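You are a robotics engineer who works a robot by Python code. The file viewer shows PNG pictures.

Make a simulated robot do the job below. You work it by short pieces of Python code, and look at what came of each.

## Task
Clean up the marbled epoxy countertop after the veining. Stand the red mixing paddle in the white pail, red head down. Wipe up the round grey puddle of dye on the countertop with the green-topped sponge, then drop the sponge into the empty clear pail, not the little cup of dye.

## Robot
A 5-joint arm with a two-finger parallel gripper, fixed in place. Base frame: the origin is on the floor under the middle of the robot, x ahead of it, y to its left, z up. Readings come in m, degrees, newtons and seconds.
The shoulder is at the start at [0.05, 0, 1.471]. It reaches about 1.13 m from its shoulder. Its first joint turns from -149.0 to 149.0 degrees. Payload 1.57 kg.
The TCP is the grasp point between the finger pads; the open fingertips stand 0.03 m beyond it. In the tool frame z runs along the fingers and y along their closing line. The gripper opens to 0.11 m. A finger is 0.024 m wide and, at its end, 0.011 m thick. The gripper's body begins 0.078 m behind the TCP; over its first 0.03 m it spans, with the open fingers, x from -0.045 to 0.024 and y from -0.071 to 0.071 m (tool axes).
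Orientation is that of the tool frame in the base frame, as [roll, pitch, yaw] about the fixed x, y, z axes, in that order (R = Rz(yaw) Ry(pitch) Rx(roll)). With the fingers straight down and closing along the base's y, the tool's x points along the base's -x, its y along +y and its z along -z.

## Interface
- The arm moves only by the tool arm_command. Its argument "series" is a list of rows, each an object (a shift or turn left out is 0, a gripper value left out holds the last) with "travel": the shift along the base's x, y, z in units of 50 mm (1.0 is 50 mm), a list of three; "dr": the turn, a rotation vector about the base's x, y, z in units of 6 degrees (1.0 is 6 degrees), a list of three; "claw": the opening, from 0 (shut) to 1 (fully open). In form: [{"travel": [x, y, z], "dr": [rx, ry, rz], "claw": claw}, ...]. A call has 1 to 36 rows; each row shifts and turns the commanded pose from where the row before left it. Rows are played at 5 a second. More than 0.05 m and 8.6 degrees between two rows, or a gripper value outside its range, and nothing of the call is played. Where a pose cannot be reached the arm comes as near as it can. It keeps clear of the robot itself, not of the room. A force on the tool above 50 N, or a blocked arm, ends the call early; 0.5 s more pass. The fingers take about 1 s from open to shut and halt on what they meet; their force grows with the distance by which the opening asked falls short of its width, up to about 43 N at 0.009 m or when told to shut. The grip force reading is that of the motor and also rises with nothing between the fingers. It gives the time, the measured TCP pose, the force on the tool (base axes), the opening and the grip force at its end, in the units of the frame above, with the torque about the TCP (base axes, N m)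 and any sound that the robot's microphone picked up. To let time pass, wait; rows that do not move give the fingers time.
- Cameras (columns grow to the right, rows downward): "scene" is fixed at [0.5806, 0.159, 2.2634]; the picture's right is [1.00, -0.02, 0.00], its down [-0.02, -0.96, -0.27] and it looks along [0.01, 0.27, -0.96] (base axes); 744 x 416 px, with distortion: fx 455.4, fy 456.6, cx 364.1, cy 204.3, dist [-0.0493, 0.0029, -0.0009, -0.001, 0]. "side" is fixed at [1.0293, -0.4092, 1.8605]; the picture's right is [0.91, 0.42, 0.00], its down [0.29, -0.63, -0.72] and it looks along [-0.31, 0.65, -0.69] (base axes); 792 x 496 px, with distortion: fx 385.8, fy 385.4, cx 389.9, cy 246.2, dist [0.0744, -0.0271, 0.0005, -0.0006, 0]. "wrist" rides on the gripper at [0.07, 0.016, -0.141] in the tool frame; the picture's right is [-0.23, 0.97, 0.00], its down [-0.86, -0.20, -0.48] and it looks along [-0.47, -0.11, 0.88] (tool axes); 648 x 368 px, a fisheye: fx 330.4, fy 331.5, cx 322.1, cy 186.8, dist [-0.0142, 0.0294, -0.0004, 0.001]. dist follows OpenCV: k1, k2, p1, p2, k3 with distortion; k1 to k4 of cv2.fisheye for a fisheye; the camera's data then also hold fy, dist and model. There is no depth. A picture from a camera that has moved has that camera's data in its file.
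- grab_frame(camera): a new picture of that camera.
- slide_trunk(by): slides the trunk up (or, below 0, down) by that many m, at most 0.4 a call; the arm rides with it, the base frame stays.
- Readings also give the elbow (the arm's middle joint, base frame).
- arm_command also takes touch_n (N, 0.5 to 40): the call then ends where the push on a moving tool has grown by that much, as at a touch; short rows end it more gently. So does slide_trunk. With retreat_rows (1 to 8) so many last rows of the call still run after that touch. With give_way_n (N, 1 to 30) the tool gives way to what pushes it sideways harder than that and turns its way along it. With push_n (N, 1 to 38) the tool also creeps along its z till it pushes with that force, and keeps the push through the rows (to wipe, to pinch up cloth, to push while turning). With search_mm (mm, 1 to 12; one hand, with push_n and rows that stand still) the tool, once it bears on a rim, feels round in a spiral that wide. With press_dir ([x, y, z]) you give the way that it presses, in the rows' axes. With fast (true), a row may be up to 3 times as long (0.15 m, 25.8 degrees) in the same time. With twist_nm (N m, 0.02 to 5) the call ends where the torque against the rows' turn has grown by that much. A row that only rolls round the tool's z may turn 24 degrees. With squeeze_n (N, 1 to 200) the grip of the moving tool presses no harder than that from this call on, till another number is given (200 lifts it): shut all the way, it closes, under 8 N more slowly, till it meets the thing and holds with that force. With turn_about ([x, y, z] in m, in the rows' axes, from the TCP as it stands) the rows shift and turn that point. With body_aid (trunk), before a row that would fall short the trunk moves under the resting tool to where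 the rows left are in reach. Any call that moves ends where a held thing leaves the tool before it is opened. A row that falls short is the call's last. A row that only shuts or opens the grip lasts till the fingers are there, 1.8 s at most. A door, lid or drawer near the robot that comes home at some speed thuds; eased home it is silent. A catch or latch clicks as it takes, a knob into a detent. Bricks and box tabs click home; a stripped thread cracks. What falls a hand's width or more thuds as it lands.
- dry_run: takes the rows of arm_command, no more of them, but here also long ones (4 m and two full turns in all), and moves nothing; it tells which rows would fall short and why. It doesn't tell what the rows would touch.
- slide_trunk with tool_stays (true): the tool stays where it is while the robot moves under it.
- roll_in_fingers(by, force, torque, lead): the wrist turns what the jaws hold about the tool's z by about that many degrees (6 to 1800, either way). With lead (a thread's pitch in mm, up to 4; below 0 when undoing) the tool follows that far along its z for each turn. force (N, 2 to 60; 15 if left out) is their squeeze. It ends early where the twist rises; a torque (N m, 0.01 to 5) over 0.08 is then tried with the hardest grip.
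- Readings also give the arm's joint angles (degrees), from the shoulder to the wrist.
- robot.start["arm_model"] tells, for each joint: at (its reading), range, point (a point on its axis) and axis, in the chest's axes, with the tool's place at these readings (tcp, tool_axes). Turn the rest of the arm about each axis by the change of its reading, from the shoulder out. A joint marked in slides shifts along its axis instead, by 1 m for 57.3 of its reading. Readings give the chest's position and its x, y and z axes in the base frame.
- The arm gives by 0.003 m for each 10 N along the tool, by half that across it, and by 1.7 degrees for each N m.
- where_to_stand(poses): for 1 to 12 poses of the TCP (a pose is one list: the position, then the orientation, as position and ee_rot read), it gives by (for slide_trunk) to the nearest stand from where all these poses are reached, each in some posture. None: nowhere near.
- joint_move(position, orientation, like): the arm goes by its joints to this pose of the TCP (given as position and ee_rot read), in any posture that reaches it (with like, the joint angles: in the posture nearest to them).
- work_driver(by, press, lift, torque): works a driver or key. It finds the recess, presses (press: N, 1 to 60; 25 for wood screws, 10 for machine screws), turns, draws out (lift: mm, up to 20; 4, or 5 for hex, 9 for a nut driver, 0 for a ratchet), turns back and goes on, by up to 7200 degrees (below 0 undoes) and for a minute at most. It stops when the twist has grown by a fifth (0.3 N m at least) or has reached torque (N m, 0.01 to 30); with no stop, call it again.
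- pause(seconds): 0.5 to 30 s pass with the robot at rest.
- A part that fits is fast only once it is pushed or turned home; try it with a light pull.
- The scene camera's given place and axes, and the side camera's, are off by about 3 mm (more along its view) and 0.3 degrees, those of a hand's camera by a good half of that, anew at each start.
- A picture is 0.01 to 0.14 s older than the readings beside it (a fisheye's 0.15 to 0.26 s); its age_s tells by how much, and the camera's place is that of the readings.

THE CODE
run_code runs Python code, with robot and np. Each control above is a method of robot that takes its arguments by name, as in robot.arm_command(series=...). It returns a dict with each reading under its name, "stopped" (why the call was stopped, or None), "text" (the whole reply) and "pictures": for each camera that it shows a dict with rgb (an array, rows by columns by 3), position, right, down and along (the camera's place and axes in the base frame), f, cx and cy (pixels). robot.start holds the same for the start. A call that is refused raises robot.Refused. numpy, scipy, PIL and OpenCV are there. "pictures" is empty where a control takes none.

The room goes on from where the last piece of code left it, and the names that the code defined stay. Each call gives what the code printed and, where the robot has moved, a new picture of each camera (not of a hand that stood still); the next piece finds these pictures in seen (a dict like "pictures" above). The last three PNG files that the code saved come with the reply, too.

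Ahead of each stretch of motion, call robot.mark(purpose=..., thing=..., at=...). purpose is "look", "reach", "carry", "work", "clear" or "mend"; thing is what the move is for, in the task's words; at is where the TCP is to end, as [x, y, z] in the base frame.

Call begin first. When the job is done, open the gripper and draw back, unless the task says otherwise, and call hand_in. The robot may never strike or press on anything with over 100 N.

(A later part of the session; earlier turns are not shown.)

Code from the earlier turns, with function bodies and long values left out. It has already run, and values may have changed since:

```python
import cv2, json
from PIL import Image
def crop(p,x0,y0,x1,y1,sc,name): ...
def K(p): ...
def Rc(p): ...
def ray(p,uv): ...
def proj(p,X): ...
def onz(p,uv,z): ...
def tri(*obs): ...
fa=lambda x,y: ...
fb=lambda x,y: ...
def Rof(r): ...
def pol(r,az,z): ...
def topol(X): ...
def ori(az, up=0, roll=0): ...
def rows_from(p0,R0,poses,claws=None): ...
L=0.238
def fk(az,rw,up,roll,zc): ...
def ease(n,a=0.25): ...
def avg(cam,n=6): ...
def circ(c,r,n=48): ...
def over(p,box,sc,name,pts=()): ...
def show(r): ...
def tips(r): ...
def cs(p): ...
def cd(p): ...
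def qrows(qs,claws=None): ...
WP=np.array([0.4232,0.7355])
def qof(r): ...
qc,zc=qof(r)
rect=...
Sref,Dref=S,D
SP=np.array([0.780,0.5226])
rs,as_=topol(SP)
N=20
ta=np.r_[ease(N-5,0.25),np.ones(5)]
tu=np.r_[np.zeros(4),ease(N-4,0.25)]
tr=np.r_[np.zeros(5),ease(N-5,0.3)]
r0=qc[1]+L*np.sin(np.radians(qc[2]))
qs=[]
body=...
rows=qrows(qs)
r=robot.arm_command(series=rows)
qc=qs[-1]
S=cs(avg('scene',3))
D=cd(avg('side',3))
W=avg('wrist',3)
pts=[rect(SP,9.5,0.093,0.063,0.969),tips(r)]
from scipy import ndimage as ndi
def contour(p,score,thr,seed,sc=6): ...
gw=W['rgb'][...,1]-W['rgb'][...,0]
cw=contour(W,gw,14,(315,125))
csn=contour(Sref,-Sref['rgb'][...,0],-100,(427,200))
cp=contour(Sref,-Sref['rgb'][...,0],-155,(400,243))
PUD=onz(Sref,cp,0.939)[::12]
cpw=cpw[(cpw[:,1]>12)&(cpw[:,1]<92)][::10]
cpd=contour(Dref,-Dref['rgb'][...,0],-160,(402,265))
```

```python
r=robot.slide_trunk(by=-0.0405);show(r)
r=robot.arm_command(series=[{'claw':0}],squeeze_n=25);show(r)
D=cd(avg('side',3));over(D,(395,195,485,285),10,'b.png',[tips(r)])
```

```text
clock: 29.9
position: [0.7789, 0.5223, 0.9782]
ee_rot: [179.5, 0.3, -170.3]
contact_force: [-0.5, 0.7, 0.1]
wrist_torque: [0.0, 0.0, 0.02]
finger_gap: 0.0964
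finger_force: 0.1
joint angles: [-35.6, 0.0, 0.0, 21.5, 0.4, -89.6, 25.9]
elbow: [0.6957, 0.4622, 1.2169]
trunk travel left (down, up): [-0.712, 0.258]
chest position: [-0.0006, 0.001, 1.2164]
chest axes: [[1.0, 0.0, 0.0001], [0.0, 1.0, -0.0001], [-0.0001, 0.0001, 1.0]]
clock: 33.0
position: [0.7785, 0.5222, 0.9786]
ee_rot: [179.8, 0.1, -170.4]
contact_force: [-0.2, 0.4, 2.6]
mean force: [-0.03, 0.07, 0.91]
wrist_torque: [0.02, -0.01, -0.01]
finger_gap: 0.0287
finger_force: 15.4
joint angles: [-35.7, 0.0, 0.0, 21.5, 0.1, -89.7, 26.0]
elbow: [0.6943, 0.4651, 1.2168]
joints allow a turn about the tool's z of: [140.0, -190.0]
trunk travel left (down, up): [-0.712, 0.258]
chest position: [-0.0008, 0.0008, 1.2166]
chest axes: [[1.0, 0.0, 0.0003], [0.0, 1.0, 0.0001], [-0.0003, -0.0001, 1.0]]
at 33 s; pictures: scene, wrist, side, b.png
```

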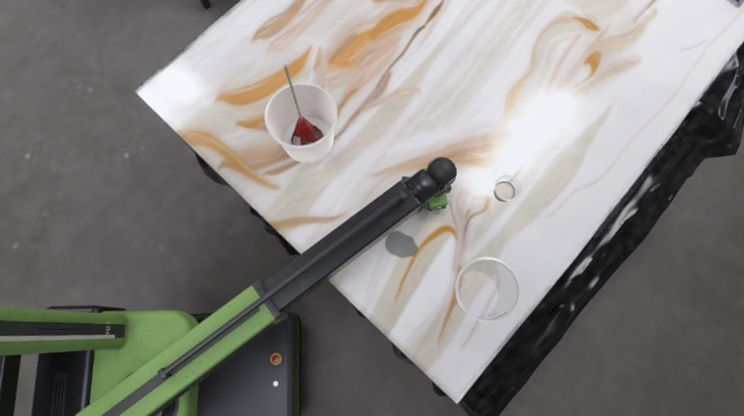

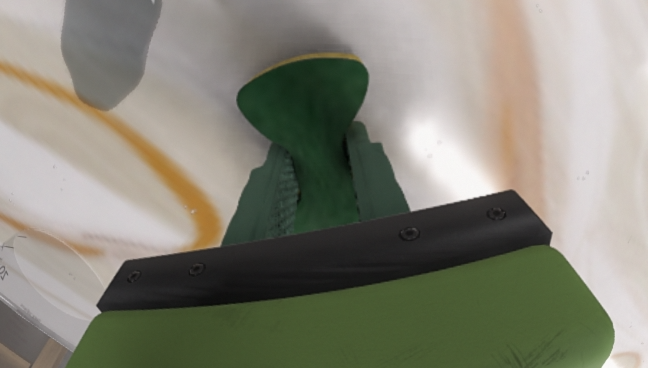

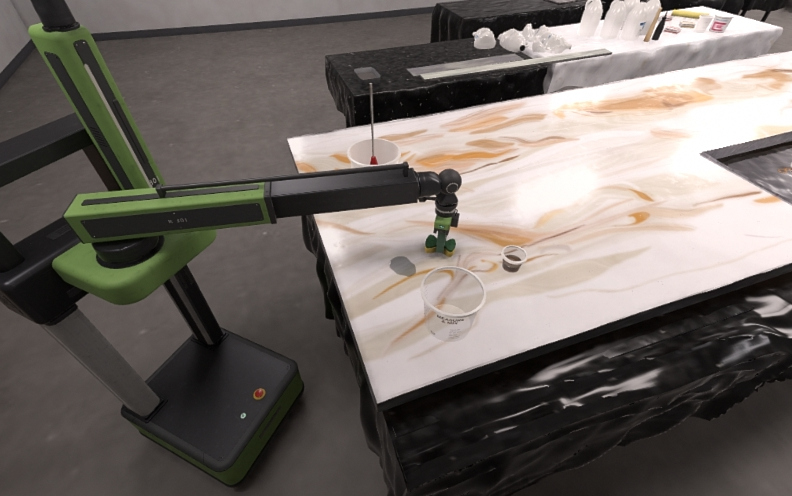

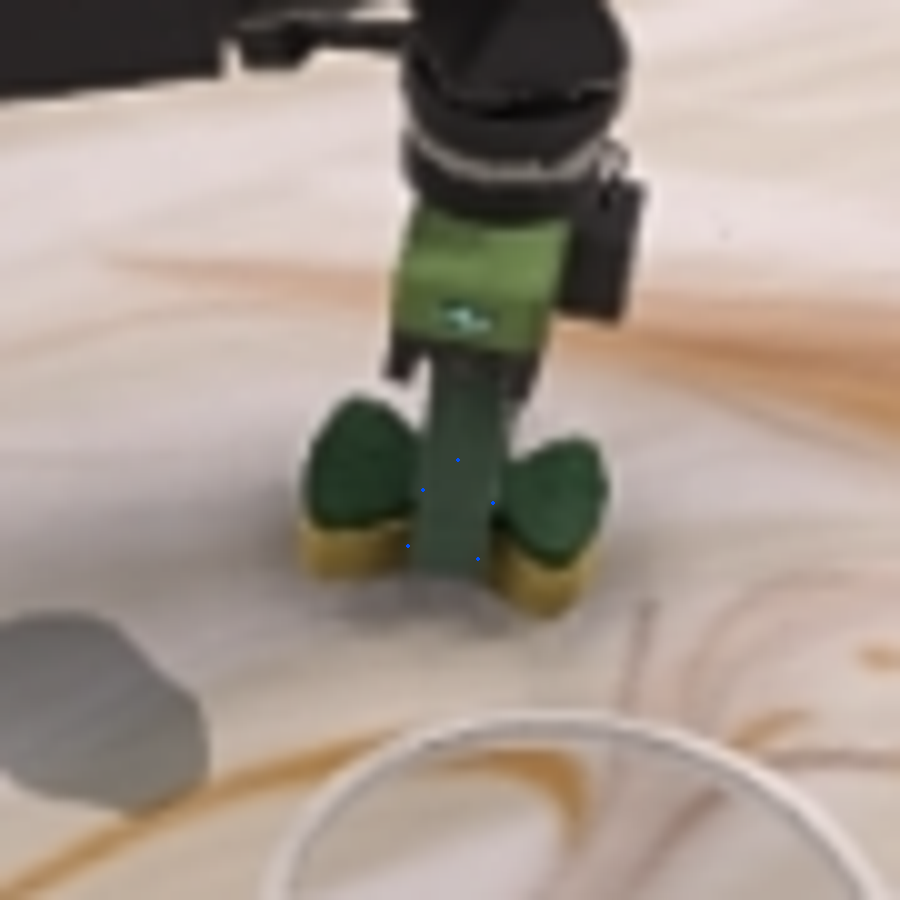

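```python
g=robot.grab_frame(camera='wrist');print(g['text'],[k for k in g])
Image.fromarray(np.asarray(g['pictures']['wrist']['rgb']).astype(np.uint8)).resize((1296,736)).save('a.png')
PU=PUD[:,:2]+[-0.003,-0.001]
for a in (9.5,-28):
    u=np.array([np.cos(np.radians(a)),np.sin(np.radians(a))]);v=np.array([-u[1],u[0]]);c=np.array([0.697,0.394])
    print(a,((PU-c)@u).min(),((PU-c)@u).max(),((PU-c)@v).min(),((PU-c)@v).max())
```

```text
taken ['stopped', 'text', 'taken', 'pictures']
9.5 -0.046557326626618385 0.045579993500519646 -0.037521118725924764 0.045606925682978645
-28 -0.0485952609127848 0.04909214333484574 -0.035706375857363505 0.03467107757363589
at 33 s; pictures: a.png
```

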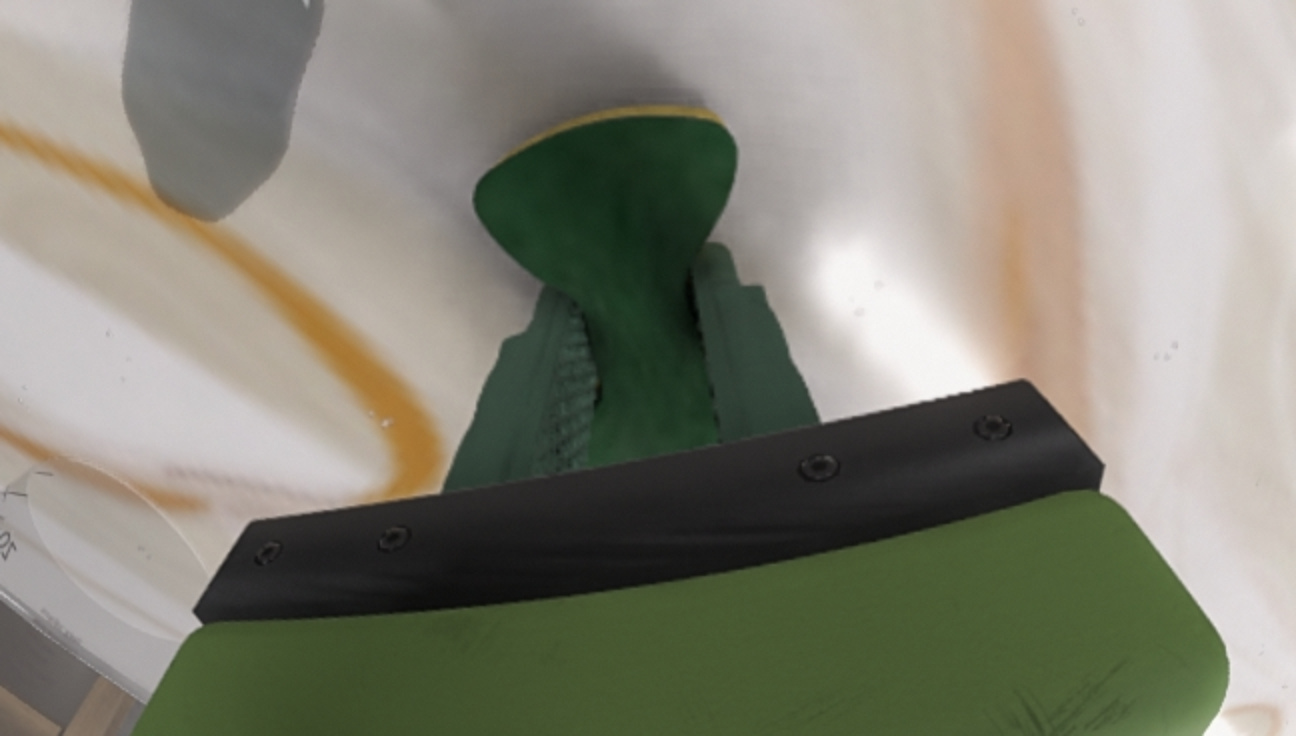

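```python
C=np.array([0.697,0.394]);YAW=9.5
U=np.array([np.cos(np.radians(YAW)),np.sin(np.radians(YAW))]);V=np.array([-U[1],U[0]])
A=C+0.017*U+0.075*V
robot.mark(purpose='carry',thing='green-topped sponge',at=[A[0],A[1],0.975])
r=robot.slide_trunk(by=0.015);show(r)
def xyrows(P0,P,claws=None):
    d=np.diff(np.vstack([P0,P]),axis=0)/0.05
    rows=[{'travel':[float(x),float(y),0]} for x,y in d]
    if claws is not None:
        for x,c in zip(rows,claws): x['claw']=float(c)
    return rows
P0=np.array(r['position'][:2])
rows=xyrows(P0,[P0+(A-P0)*t for t in ease(6,0.4)],[0.3,0.34,0.38,0.4,0.4,0.4])
r=robot.arm_command(series=rows);show(r)
D=cd(avg('side',3));over(D,(375,200,465,290),10,'b.png',[tips(r)])
```

```text
clock: 34.1
position: [0.7784, 0.5236, 0.9931]
ee_rot: [179.8, 0.2, -170.4]
contact_force: [0.4, 0.8, -0.1]
wrist_torque: [0.02, 0.02, -0.01]
finger_gap: 0.0238
finger_force: 20.9
joint angles: [-35.6, 0.0, 0.0, 21.5, 0.1, -89.7, 26.0]
elbow: [0.6953, 0.4642, 1.2325]
trunk travel left (down, up): [-0.727, 0.243]
chest position: [-0.0001, 0.0001, 1.2312]
chest axes: [[1.0, 0.0, 0.0001], [0.0, 1.0, 0.0], [-0.0001, 0.0, 1.0]]
clock: 35.8
position: [0.7013, 0.4688, 0.9934]
ee_rot: [179.8, 0.5, -170.4]
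contact_force: [0.3, 0.4, -0.3]
wrist_torque: [-0.03, 0.01, -0.03]
finger_gap: 0.044
finger_force: 7.1
joint angles: [-35.8, 0.0, 0.0, 16.1, 0.1, -89.6, 26.1]
elbow: [0.6219, 0.4101, 1.2283]
joints allow a turn about the tool's z of: [140.0, -190.0]
trunk travel left (down, up): [-0.727, 0.243]
chest position: [-0.0001, 0.0001, 1.2312]
chest axes: [[1.0, 0.0, 0.0001], [0.0, 1.0, 0.0], [-0.0001, 0.0, 1.0]]
at 36 s; pictures: scene, wrist, side, b.png
```

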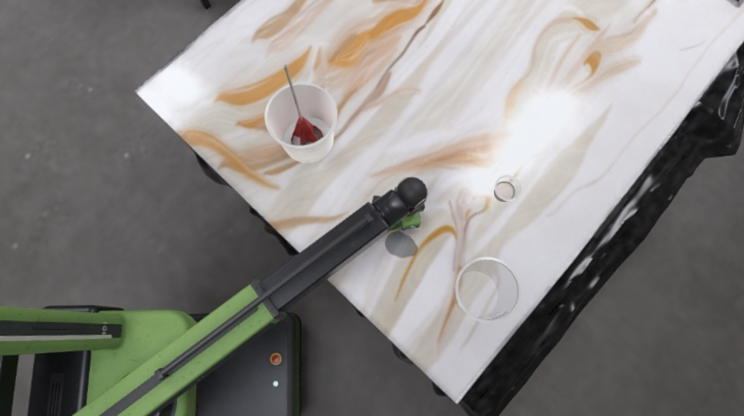

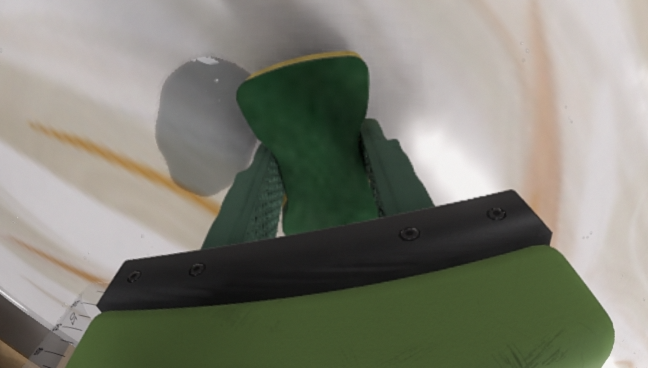

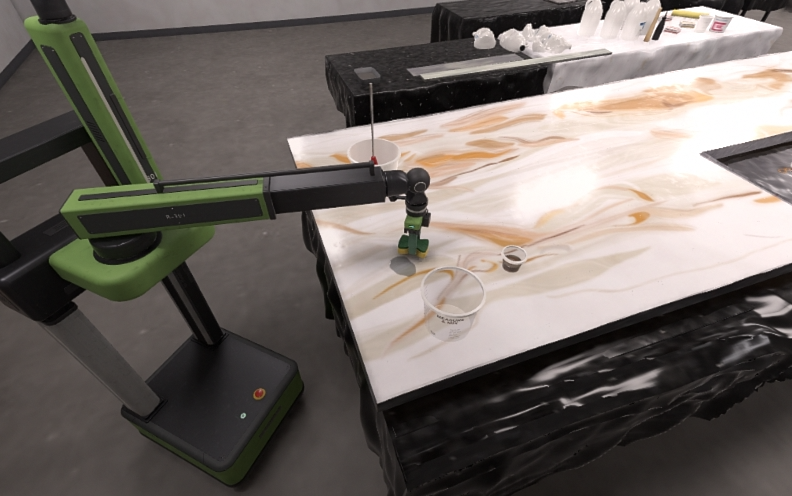

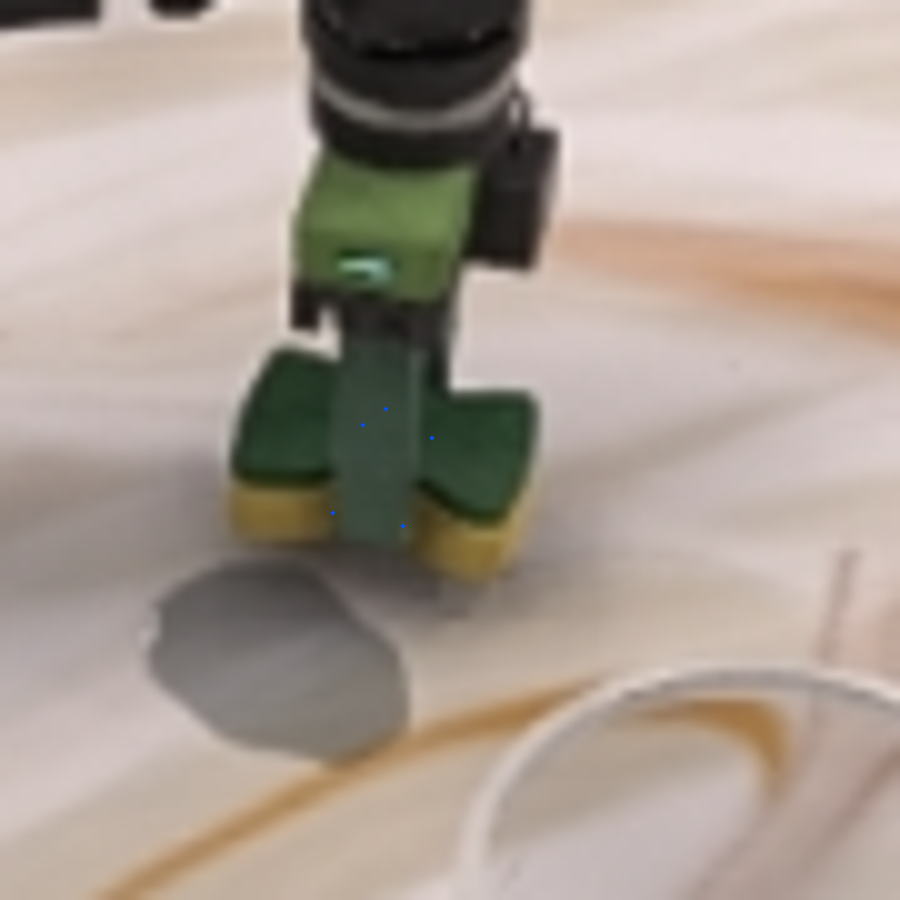

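```python
robot.mark(purpose='work',thing='grey puddle of dye',at=[A[0],A[1],0.974])
r=robot.slide_trunk(by=-0.0195,touch_n=6);show(r)
D=cd(avg('side',3));over(D,(375,200,465,290),10,'b.png',[tips(r)])
```

```text
clock: 37.7
position: [0.7019, 0.4698, 0.9769]
ee_rot: [179.8, 0.3, -170.4]
contact_force: [0.4, -0.8, 5.0]
wrist_torque: [-0.01, -0.02, -0.01]
finger_gap: 0.0442
finger_force: 8.1
joint angles: [-35.8, 0.0, 0.0, 16.1, 0.1, -89.6, 26.2]
elbow: [0.6151, 0.4076, 1.2125]
trunk travel left (down, up): [-0.71, 0.26]
chest position: [0.0008, -0.0005, 1.2146]
chest axes: [[1.0, 0.0, 0.0003], [0.0, 1.0, 0.0001], [-0.0003, -0.0001, 1.0]]
stopped: the force on the tool changed by as much as was asked; the commanded pose is now the measured one
at 38 s; pictures: scene, wrist, side, b.png
```

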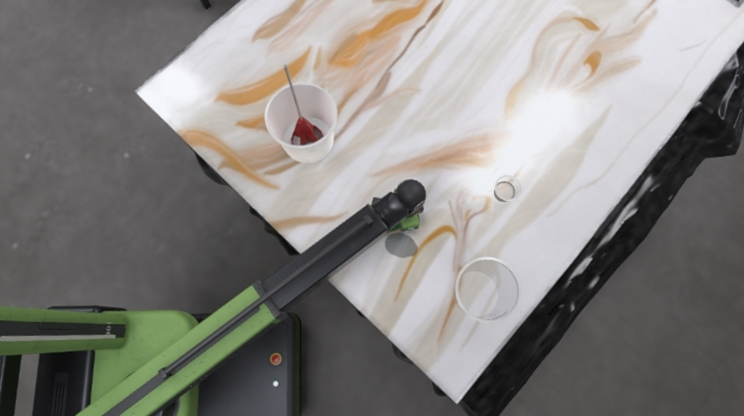

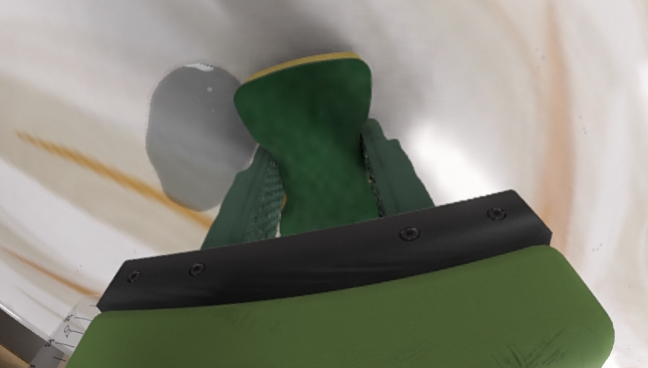

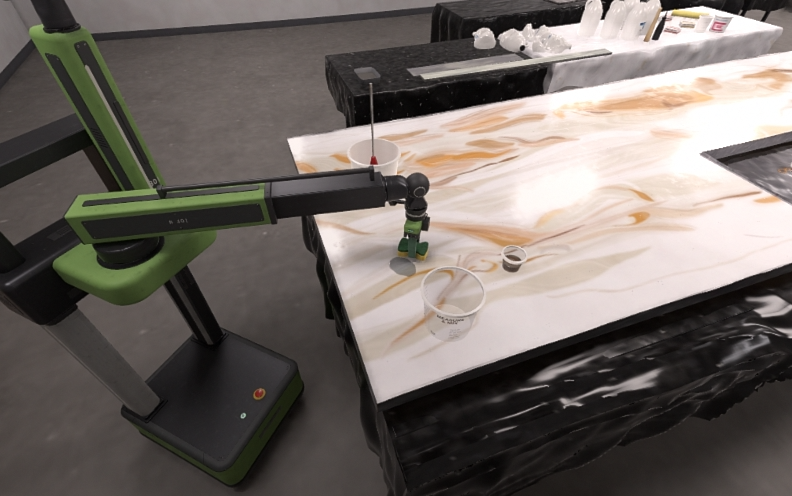

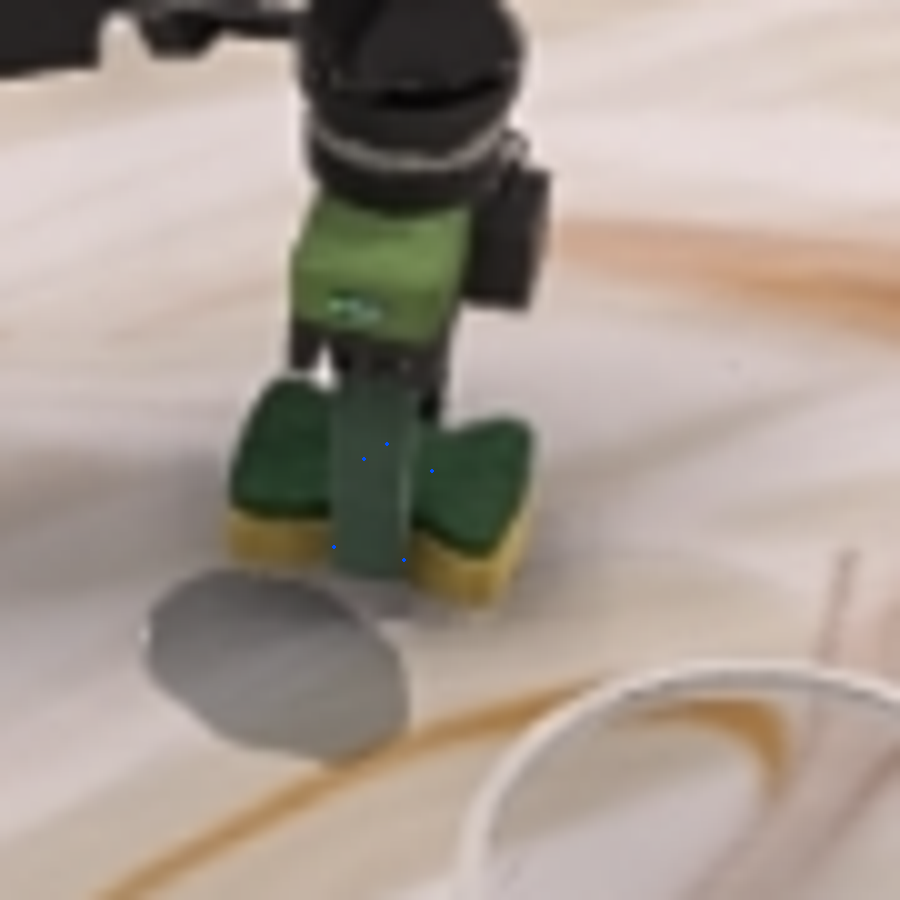

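```python
P0=np.array(r['position'][:2]);B=C+0.019*U-0.058*V
robot.mark(purpose='work',thing='grey puddle of dye',at=[B[0],B[1],0.977])
r=robot.arm_command(series=xyrows(P0,[P0+(B-P0)*t for t in ease(18,0.12)]));show(r)
D=cd(avg('side',3));over(D,(365,215,455,305),10,'b.png',[PUD])
W=avg('wrist',3);over(W,(130,0,560,270),3,'a.png',[PUD])
```

```text
clock: 41.7
position: [0.7242, 0.341, 0.9772]
ee_rot: [179.6, 0.3, -170.3]
contact_force: [0.3, 2.4, 3.7]
wrist_torque: [0.09, 0.0, 0.03]
finger_gap: 0.0442
finger_force: 7.9
joint angles: [-26.7, 0.0, 0.0, 13.5, 0.3, -89.6, 17.0]
elbow: [0.6334, 0.2971, 1.2155]
joints allow a turn about the tool's z of: [150.0, -190.0]
trunk travel left (down, up): [-0.71, 0.26]
chest position: [0.0007, -0.0003, 1.2146]
chest axes: [[1.0, 0.0, 0.0004], [0.0, 1.0, -0.0001], [-0.0004, 0.0001, 1.0]]
at 42 s; pictures: scene, wrist, side, b.png, a.png
```

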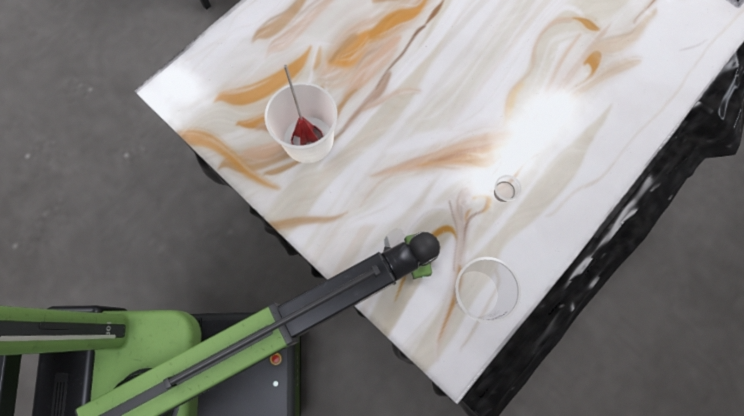

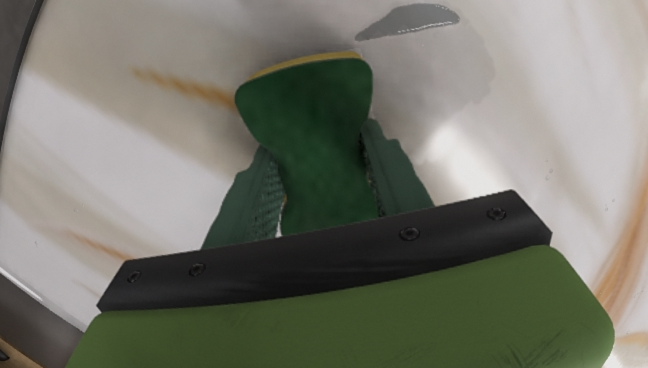

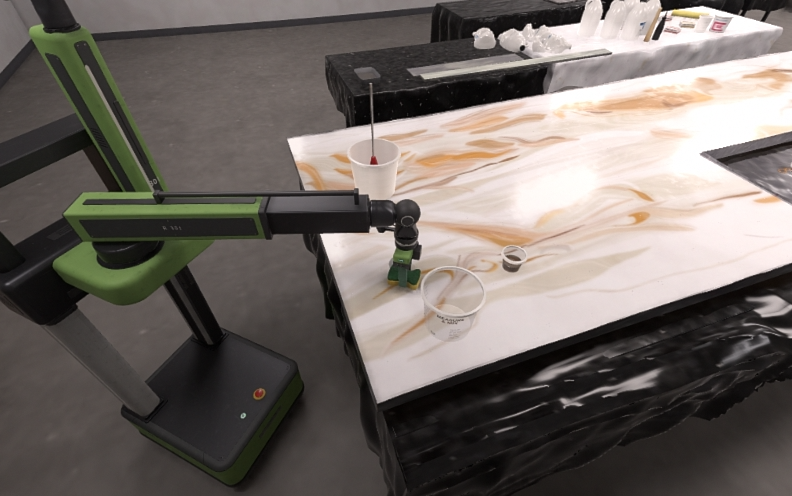

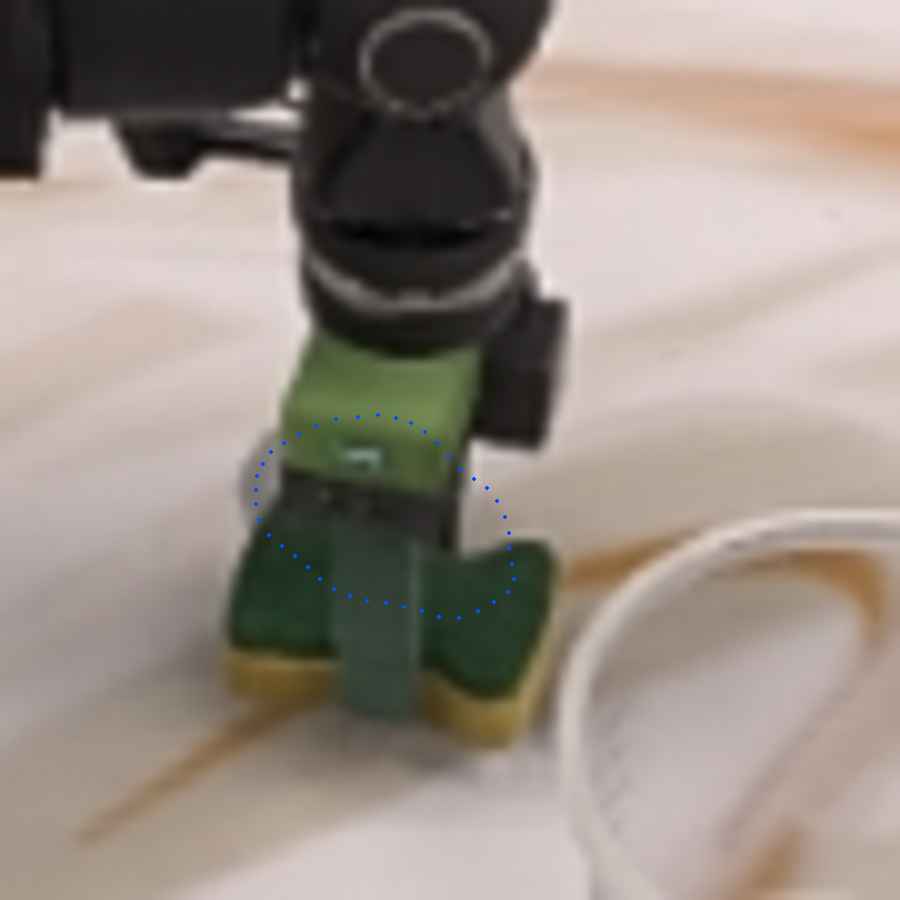

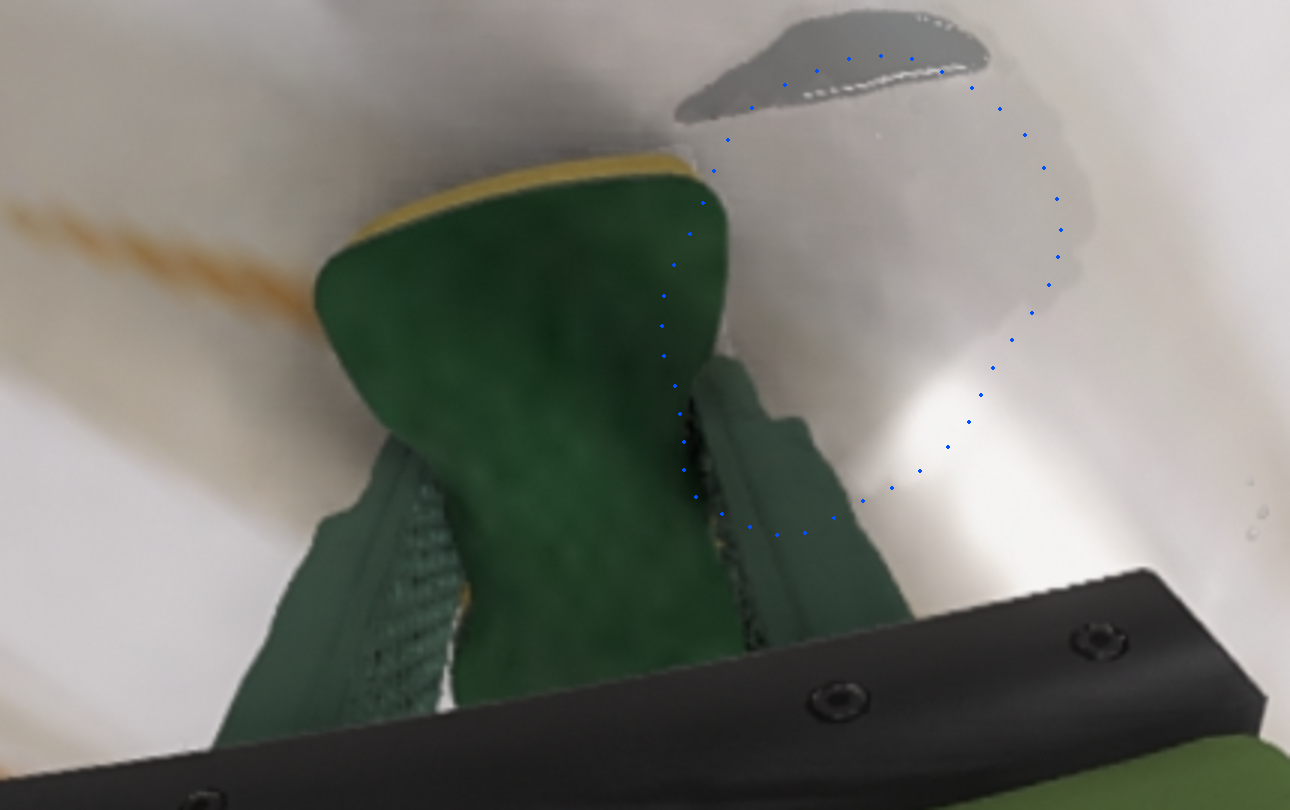

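```python
def uv(X): X=np.array(X)[...,:2]-C; return np.stack([X@U,X@V],-1)
print(uv(onz(W,[(130+x/3,y/3) for x,y in [(675,115),(870,10),(990,60),(1095,220),(1080,280),(950,370),(860,480)]],0.939)))
from scipy.interpolate import splprep,splev
def lane(P0,wps,n,a=0.1):
    P=np.vstack([P0]+[C+u*U+v*V for u,v in wps])
    for _ in range(3): # round the corners
        Q=[P[0]]
        for p,q in zip(P[:-1],P[1:]):
            k=min(0.25,0.012/max(np.linalg.norm(q-p),1e-6));Q+=[p+(q-p)*k,q-(q-p)*k]
        P=np.array(Q+[P[-1]])
    sl=np.r_[0,np.cumsum(np.linalg.norm(np.diff(P,axis=0),axis=1))];t=ease(n,a)*sl[-1]
    return np.c_[np.interp(t,sl,P[:,0]),np.interp(t,sl,P[:,1])]
P0=np.array(r['position'][:2]);P=lane(P0,[(-0.024,-0.055),(-0.024,0.085)],24)
robot.mark(purpose='work',thing='grey puddle of dye',at=[P[-1,0],P[-1,1],0.977])
r=robot.arm_command(series=xyrows(P0,P));show(r)
D=cd(avg('side',6));over(D,(365,215,455,305),10,'b.png',[PUD])
W=avg('wrist',6);over(W,(40,0,470,300),3,'a.png',[PUD])
```

```text
[[-0.0385 -0.0254]
 [-0.0517  0.0132]
 [-0.04    0.035 ]
 [-0.0065  0.0542]
 [ 0.0053  0.0499]
 [ 0.0195  0.0196]
 [ 0.0394 -0.0017]]
clock: 46.9
position: [0.661, 0.4716, 0.9768]
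ee_rot: [-179.9, 0.3, -170.3]
contact_force: [-0.7, -2.2, 4.1]
wrist_torque: [-0.07, 0.05, 0.0]
finger_gap: 0.0442
finger_force: 7.5
joint angles: [-37.7, 0.0, 0.0, 14.4, -0.1, -89.8, 28.1]
elbow: [0.5832, 0.4107, 1.2131]
joints allow a turn about the tool's z of: [140.0, -200.0]
trunk travel left (down, up): [-0.71, 0.26]
chest position: [0.0007, -0.0007, 1.2146]
chest axes: [[1.0, 0.0, 0.0003], [0.0, 1.0, 0.0003], [-0.0003, -0.0003, 1.0]]
at 54 s; pictures: scene, wrist, side, b.png, a.png
```

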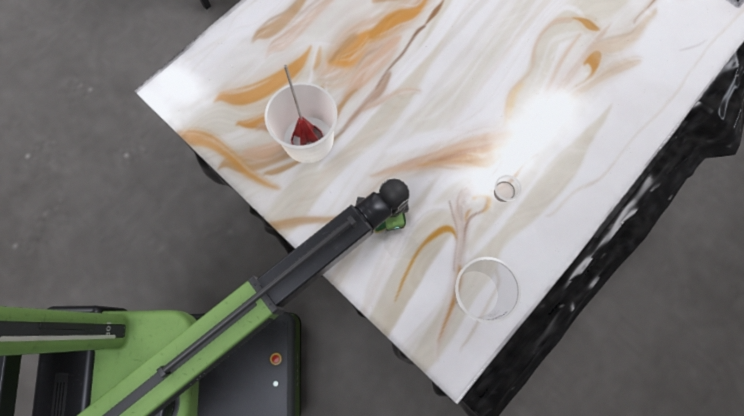

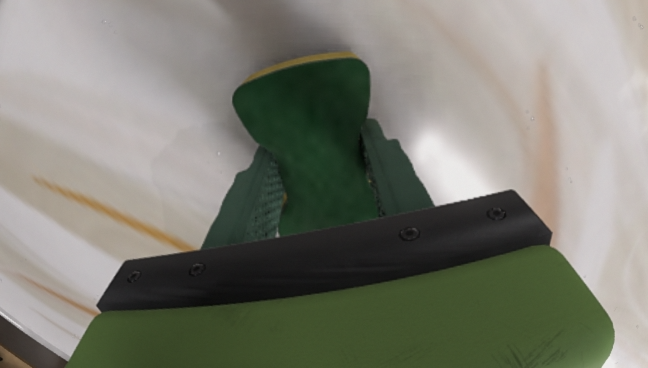

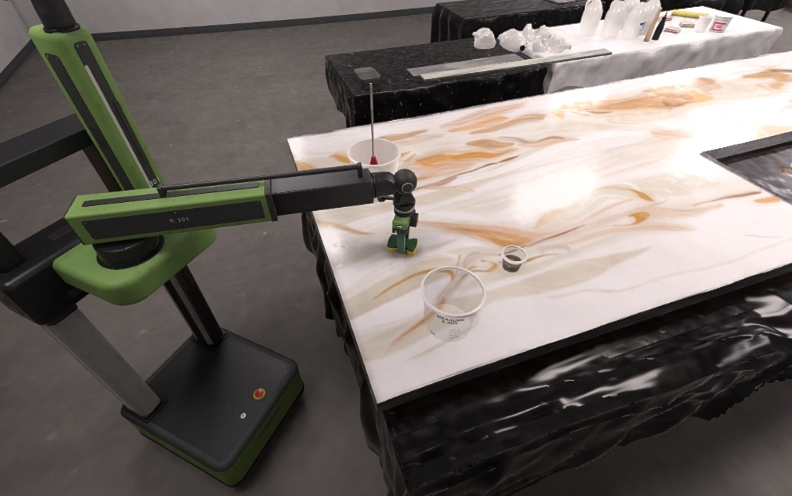

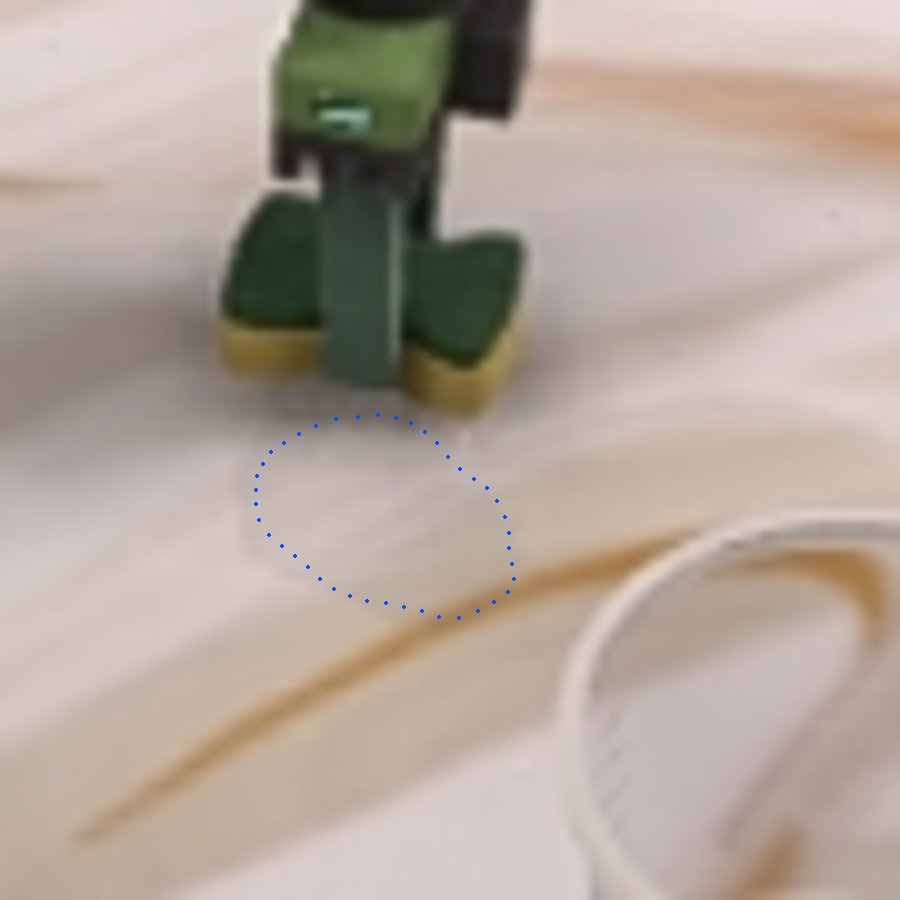

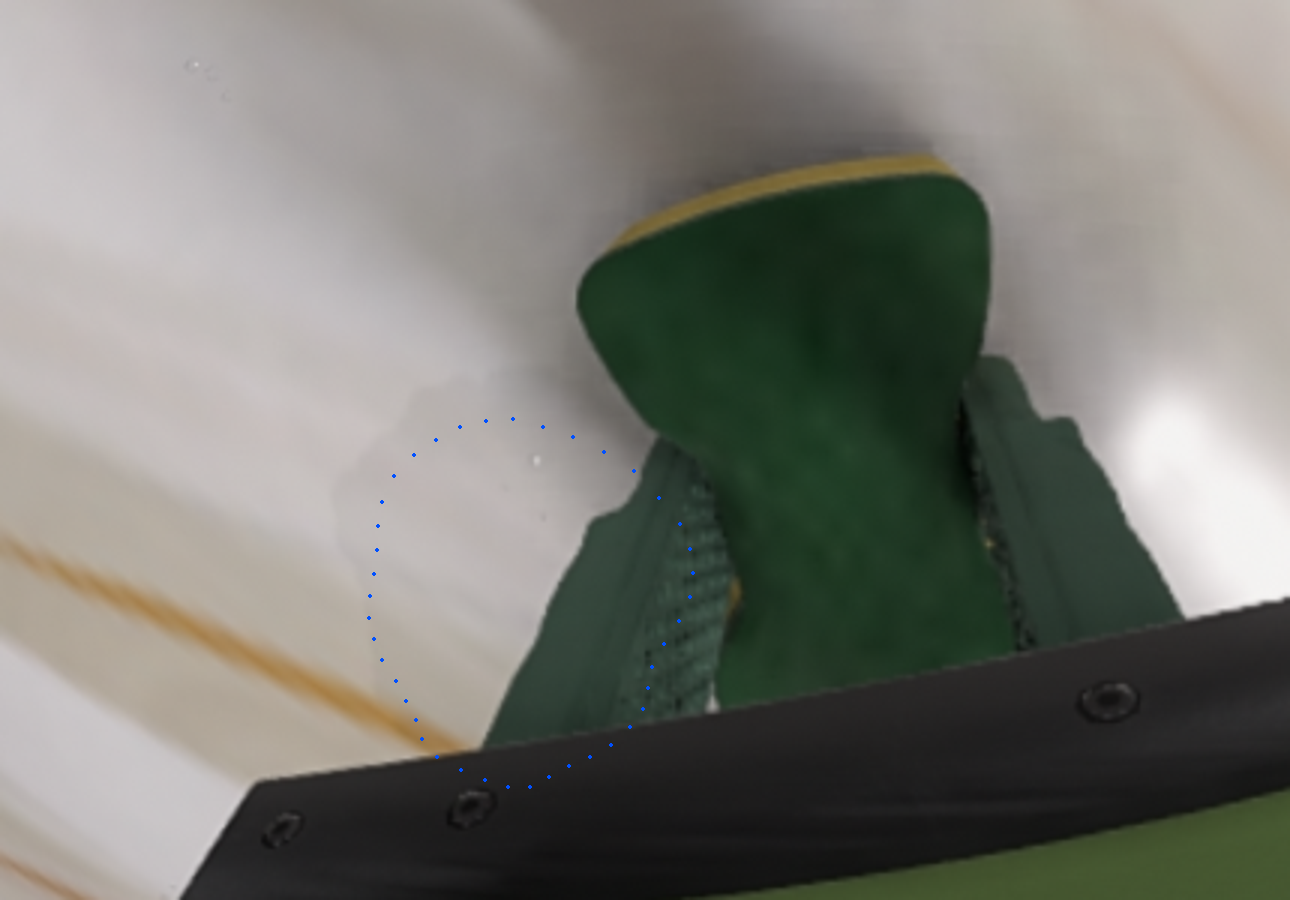

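```python
def top(p,ext=0.11,n=440,z=0.939):
    a=np.linspace(-ext,ext,n);uu,vv=np.meshgrid(a,-a);X=C+uu[...,None]*U+vv[...,None]*V
    px=proj(p,np.c_[X.reshape(-1,2),np.full(n*n,z)]).reshape(n,n,2).astype(np.float32)
    return cv2.remap(np.asarray(p['rgb'],np.float32),px[...,0],px[...,1],cv2.INTER_CUBIC)
S=cs(avg('scene',10));W=avg('wrist',10);D=cd(avg('side',10))
def enh(a,lo,hi): return np.clip((a-lo)/(hi-lo)*255,0,255).astype(np.uint8)
rat=lambda a,b:enh(np.repeat((top(a).mean(2)/top(b).mean(2))[...,None],3,2),0.85,1.15)
Image.fromarray(np.vstack([np.hstack([enh(top(W),130,210),enh(top(S),150,230),enh(top(D),160,240)]),np.hstack([enh(top(Sref),150,230),rat(S,Sref),rat(D,Dref)])])).save('a.png')
```

```text
at 58 s; pictures: a.png
```

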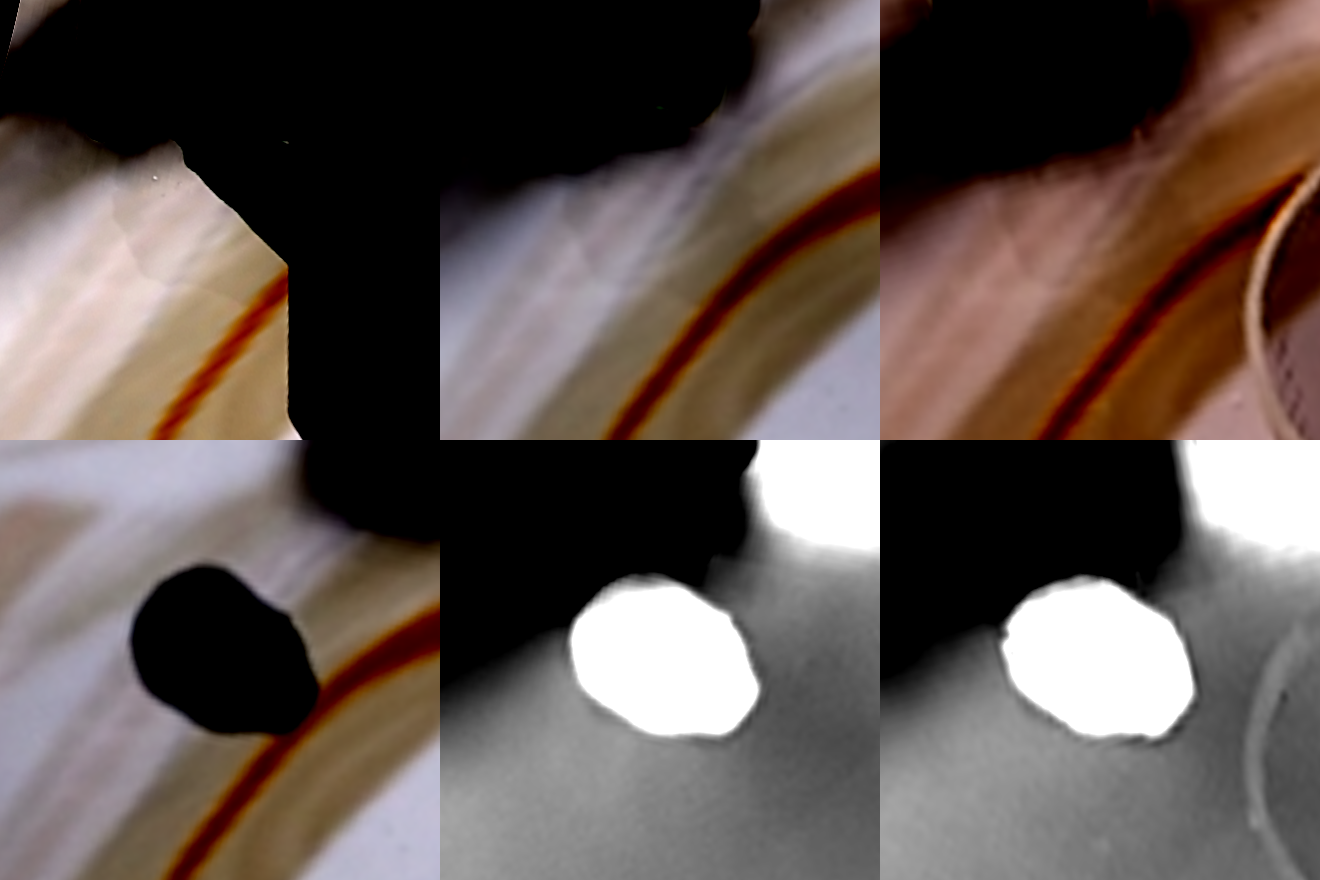

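```python
P0=np.array(r['position'][:2]);P=lane(P0,[(-0.008,0.03),(0.012,-0.052)],17,0.15)
robot.mark(purpose='work',thing='grey puddle of dye',at=[P[-1,0],P[-1,1],0.977])
r=robot.arm_command(series=xyrows(P0,P));show(r)
CP=np.array([0.9005,0.2514])
if not r['stopped']:
    robot.mark(purpose='carry',thing='green-topped sponge',at=[CP[0],CP[1],1.08])
    r=robot.slide_trunk(by=0.165);show(r)
S=cs(avg('scene',4));W=avg('wrist',4);D=cd(avg('side',4))
Image.fromarray(np.hstack([enh(top(W),130,220),enh(top(D),160,240)])).save('a.png')
over(D,(365,185,505,345),6,'b.png',[circ((*CP,1.078),0.082),rect(r['position'],9.5,0.094,0.064,r['position'][2]-0.039,2)])
```

```text
clock: 61.8
position: [0.7156, 0.3465, 0.976]
ee_rot: [179.5, 0.3, -170.4]
contact_force: [-1.8, 1.2, 4.3]
wrist_torque: [0.04, 0.04, 0.0]
finger_gap: 0.0442
finger_force: 7.5
joint angles: [-27.5, 0.0, 0.0, 13.2, 0.3, -89.6, 17.8]
elbow: [0.6249, 0.2989, 1.2149]
joints allow a turn about the tool's z of: [150.0, -190.0]
trunk travel left (down, up): [-0.71, 0.26]
chest position: [0.0006, -0.0003, 1.2146]
chest axes: [[1.0, 0.0, 0.0004], [0.0, 1.0, 0.0], [-0.0004, 0.0, 1.0]]
clock: 64.1
position: [0.7162, 0.3468, 1.1429]
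ee_rot: [179.8, 0.4, -170.4]
contact_force: [0.0, 0.0, 0.0]
wrist_torque: [0.01, -0.02, 0.06]
finger_gap: 0.0441
finger_force: 7.4
joint angles: [-27.4, 0.0, 0.0, 13.2, 0.1, -89.7, 17.8]
elbow: [0.6254, 0.2986, 1.3808]
trunk travel left (down, up): [-0.875, 0.095]
chest position: [0.0, 0.0002, 1.3792]
chest axes: [[1.0, 0.0, 0.0001], [0.0, 1.0, 0.0], [-0.0001, 0.0, 1.0]]
at 64 s; pictures: scene, wrist, side, a.png, b.png
```

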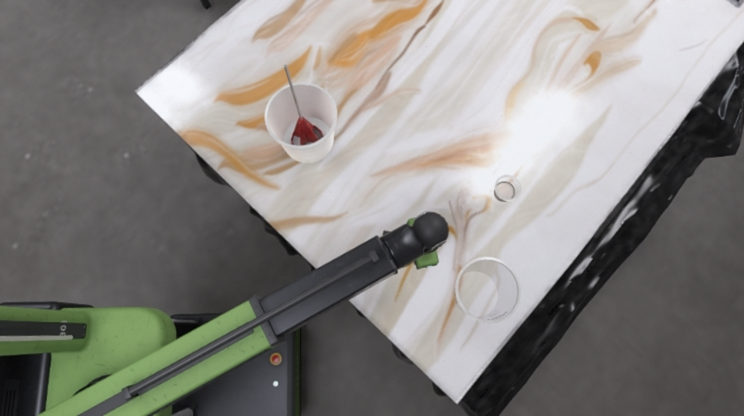

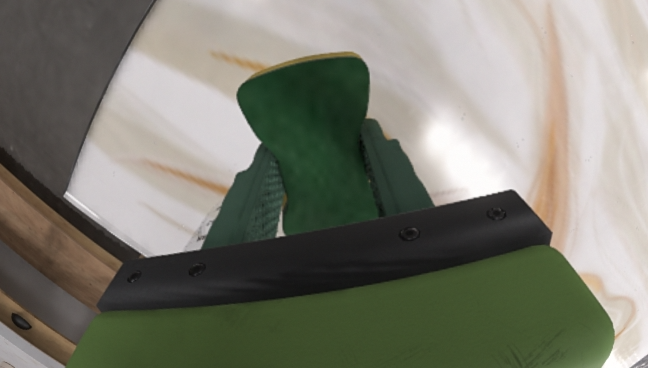

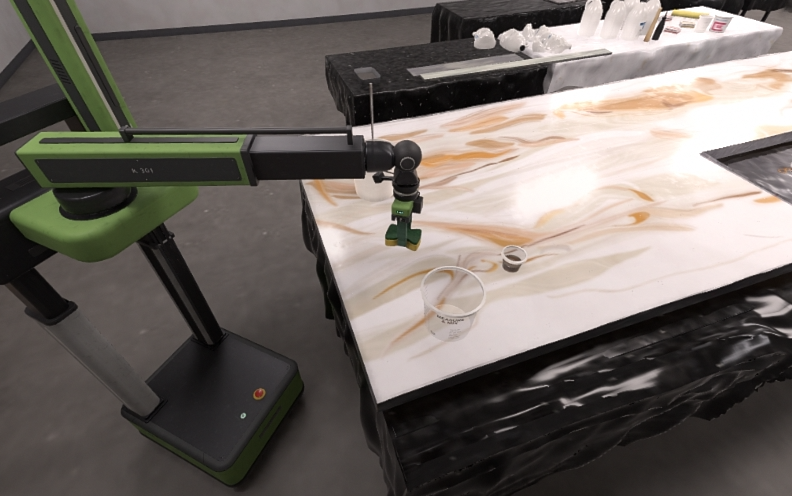

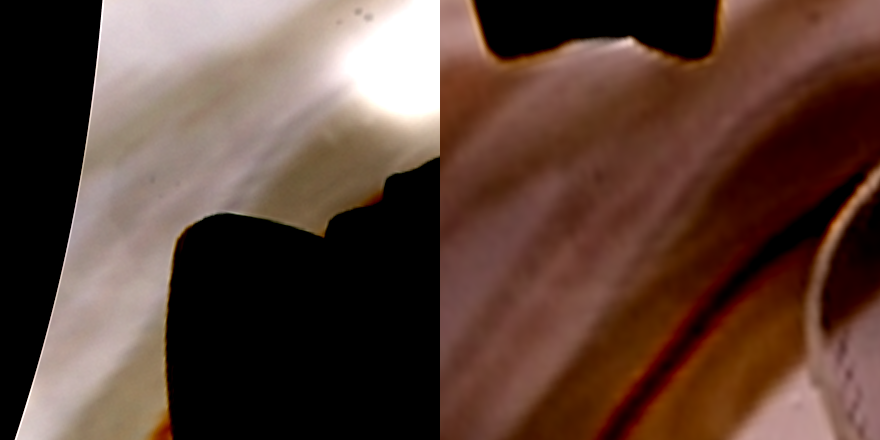

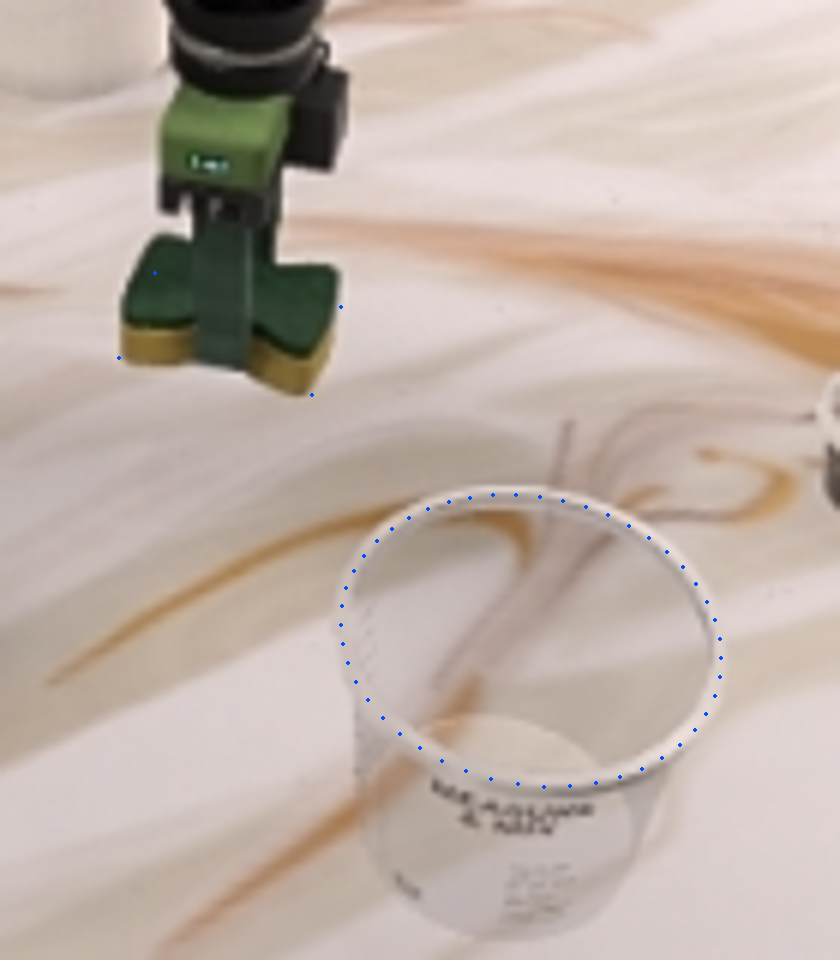

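```python
CP=np.array([0.9015,0.2518])
robot.mark(purpose='carry',thing='green-topped sponge',at=[CP[0],CP[1],1.03])
P0=np.array(r['position'][:2])
rows=xyrows(P0,[P0+(CP-P0)*t for t in ease(9,0.4)])
d=robot.dry_run(series=rows)['text'];print(d)
if 'every row' in d:
    r=robot.arm_command(series=rows);show(r)
    S=cs(avg('scene',4));W=avg('wrist',3);D=cd(avg('side',3))
    p=r['position'];pts=[circ((p[0],p[1],1.078),0.082),circ((p[0],p[1],0.941),0.063)]
    over(W,(0,0,648,368),2,'a.png',pts);over(S,(350,170,540,340),5,'b.png',pts)
```

```text
every row is in reach
clock: 66.4
position: [0.9015, 0.2514, 1.1409]
ee_rot: [179.8, 0.3, -170.3]
contact_force: [-0.5, 1.1, -0.2]
wrist_torque: [0.0, 0.0, -0.01]
finger_gap: 0.0441
finger_force: 6.8
joint angles: [-16.4, 0.0, 0.0, 21.1, 0.2, -89.7, 6.7]
elbow: [0.8066, 0.2204, 1.3804]
joints allow a turn about the tool's z of: [160.0, -180.0]
trunk travel left (down, up): [-0.875, 0.095]
chest position: [0.0001, 0.0003, 1.379]
chest axes: [[1.0, 0.0, 0.0], [0.0, 1.0, 0.0], [0.0, 0.0, 1.0]]
at 66 s; pictures: scene, wrist, side, a.png, b.png
```

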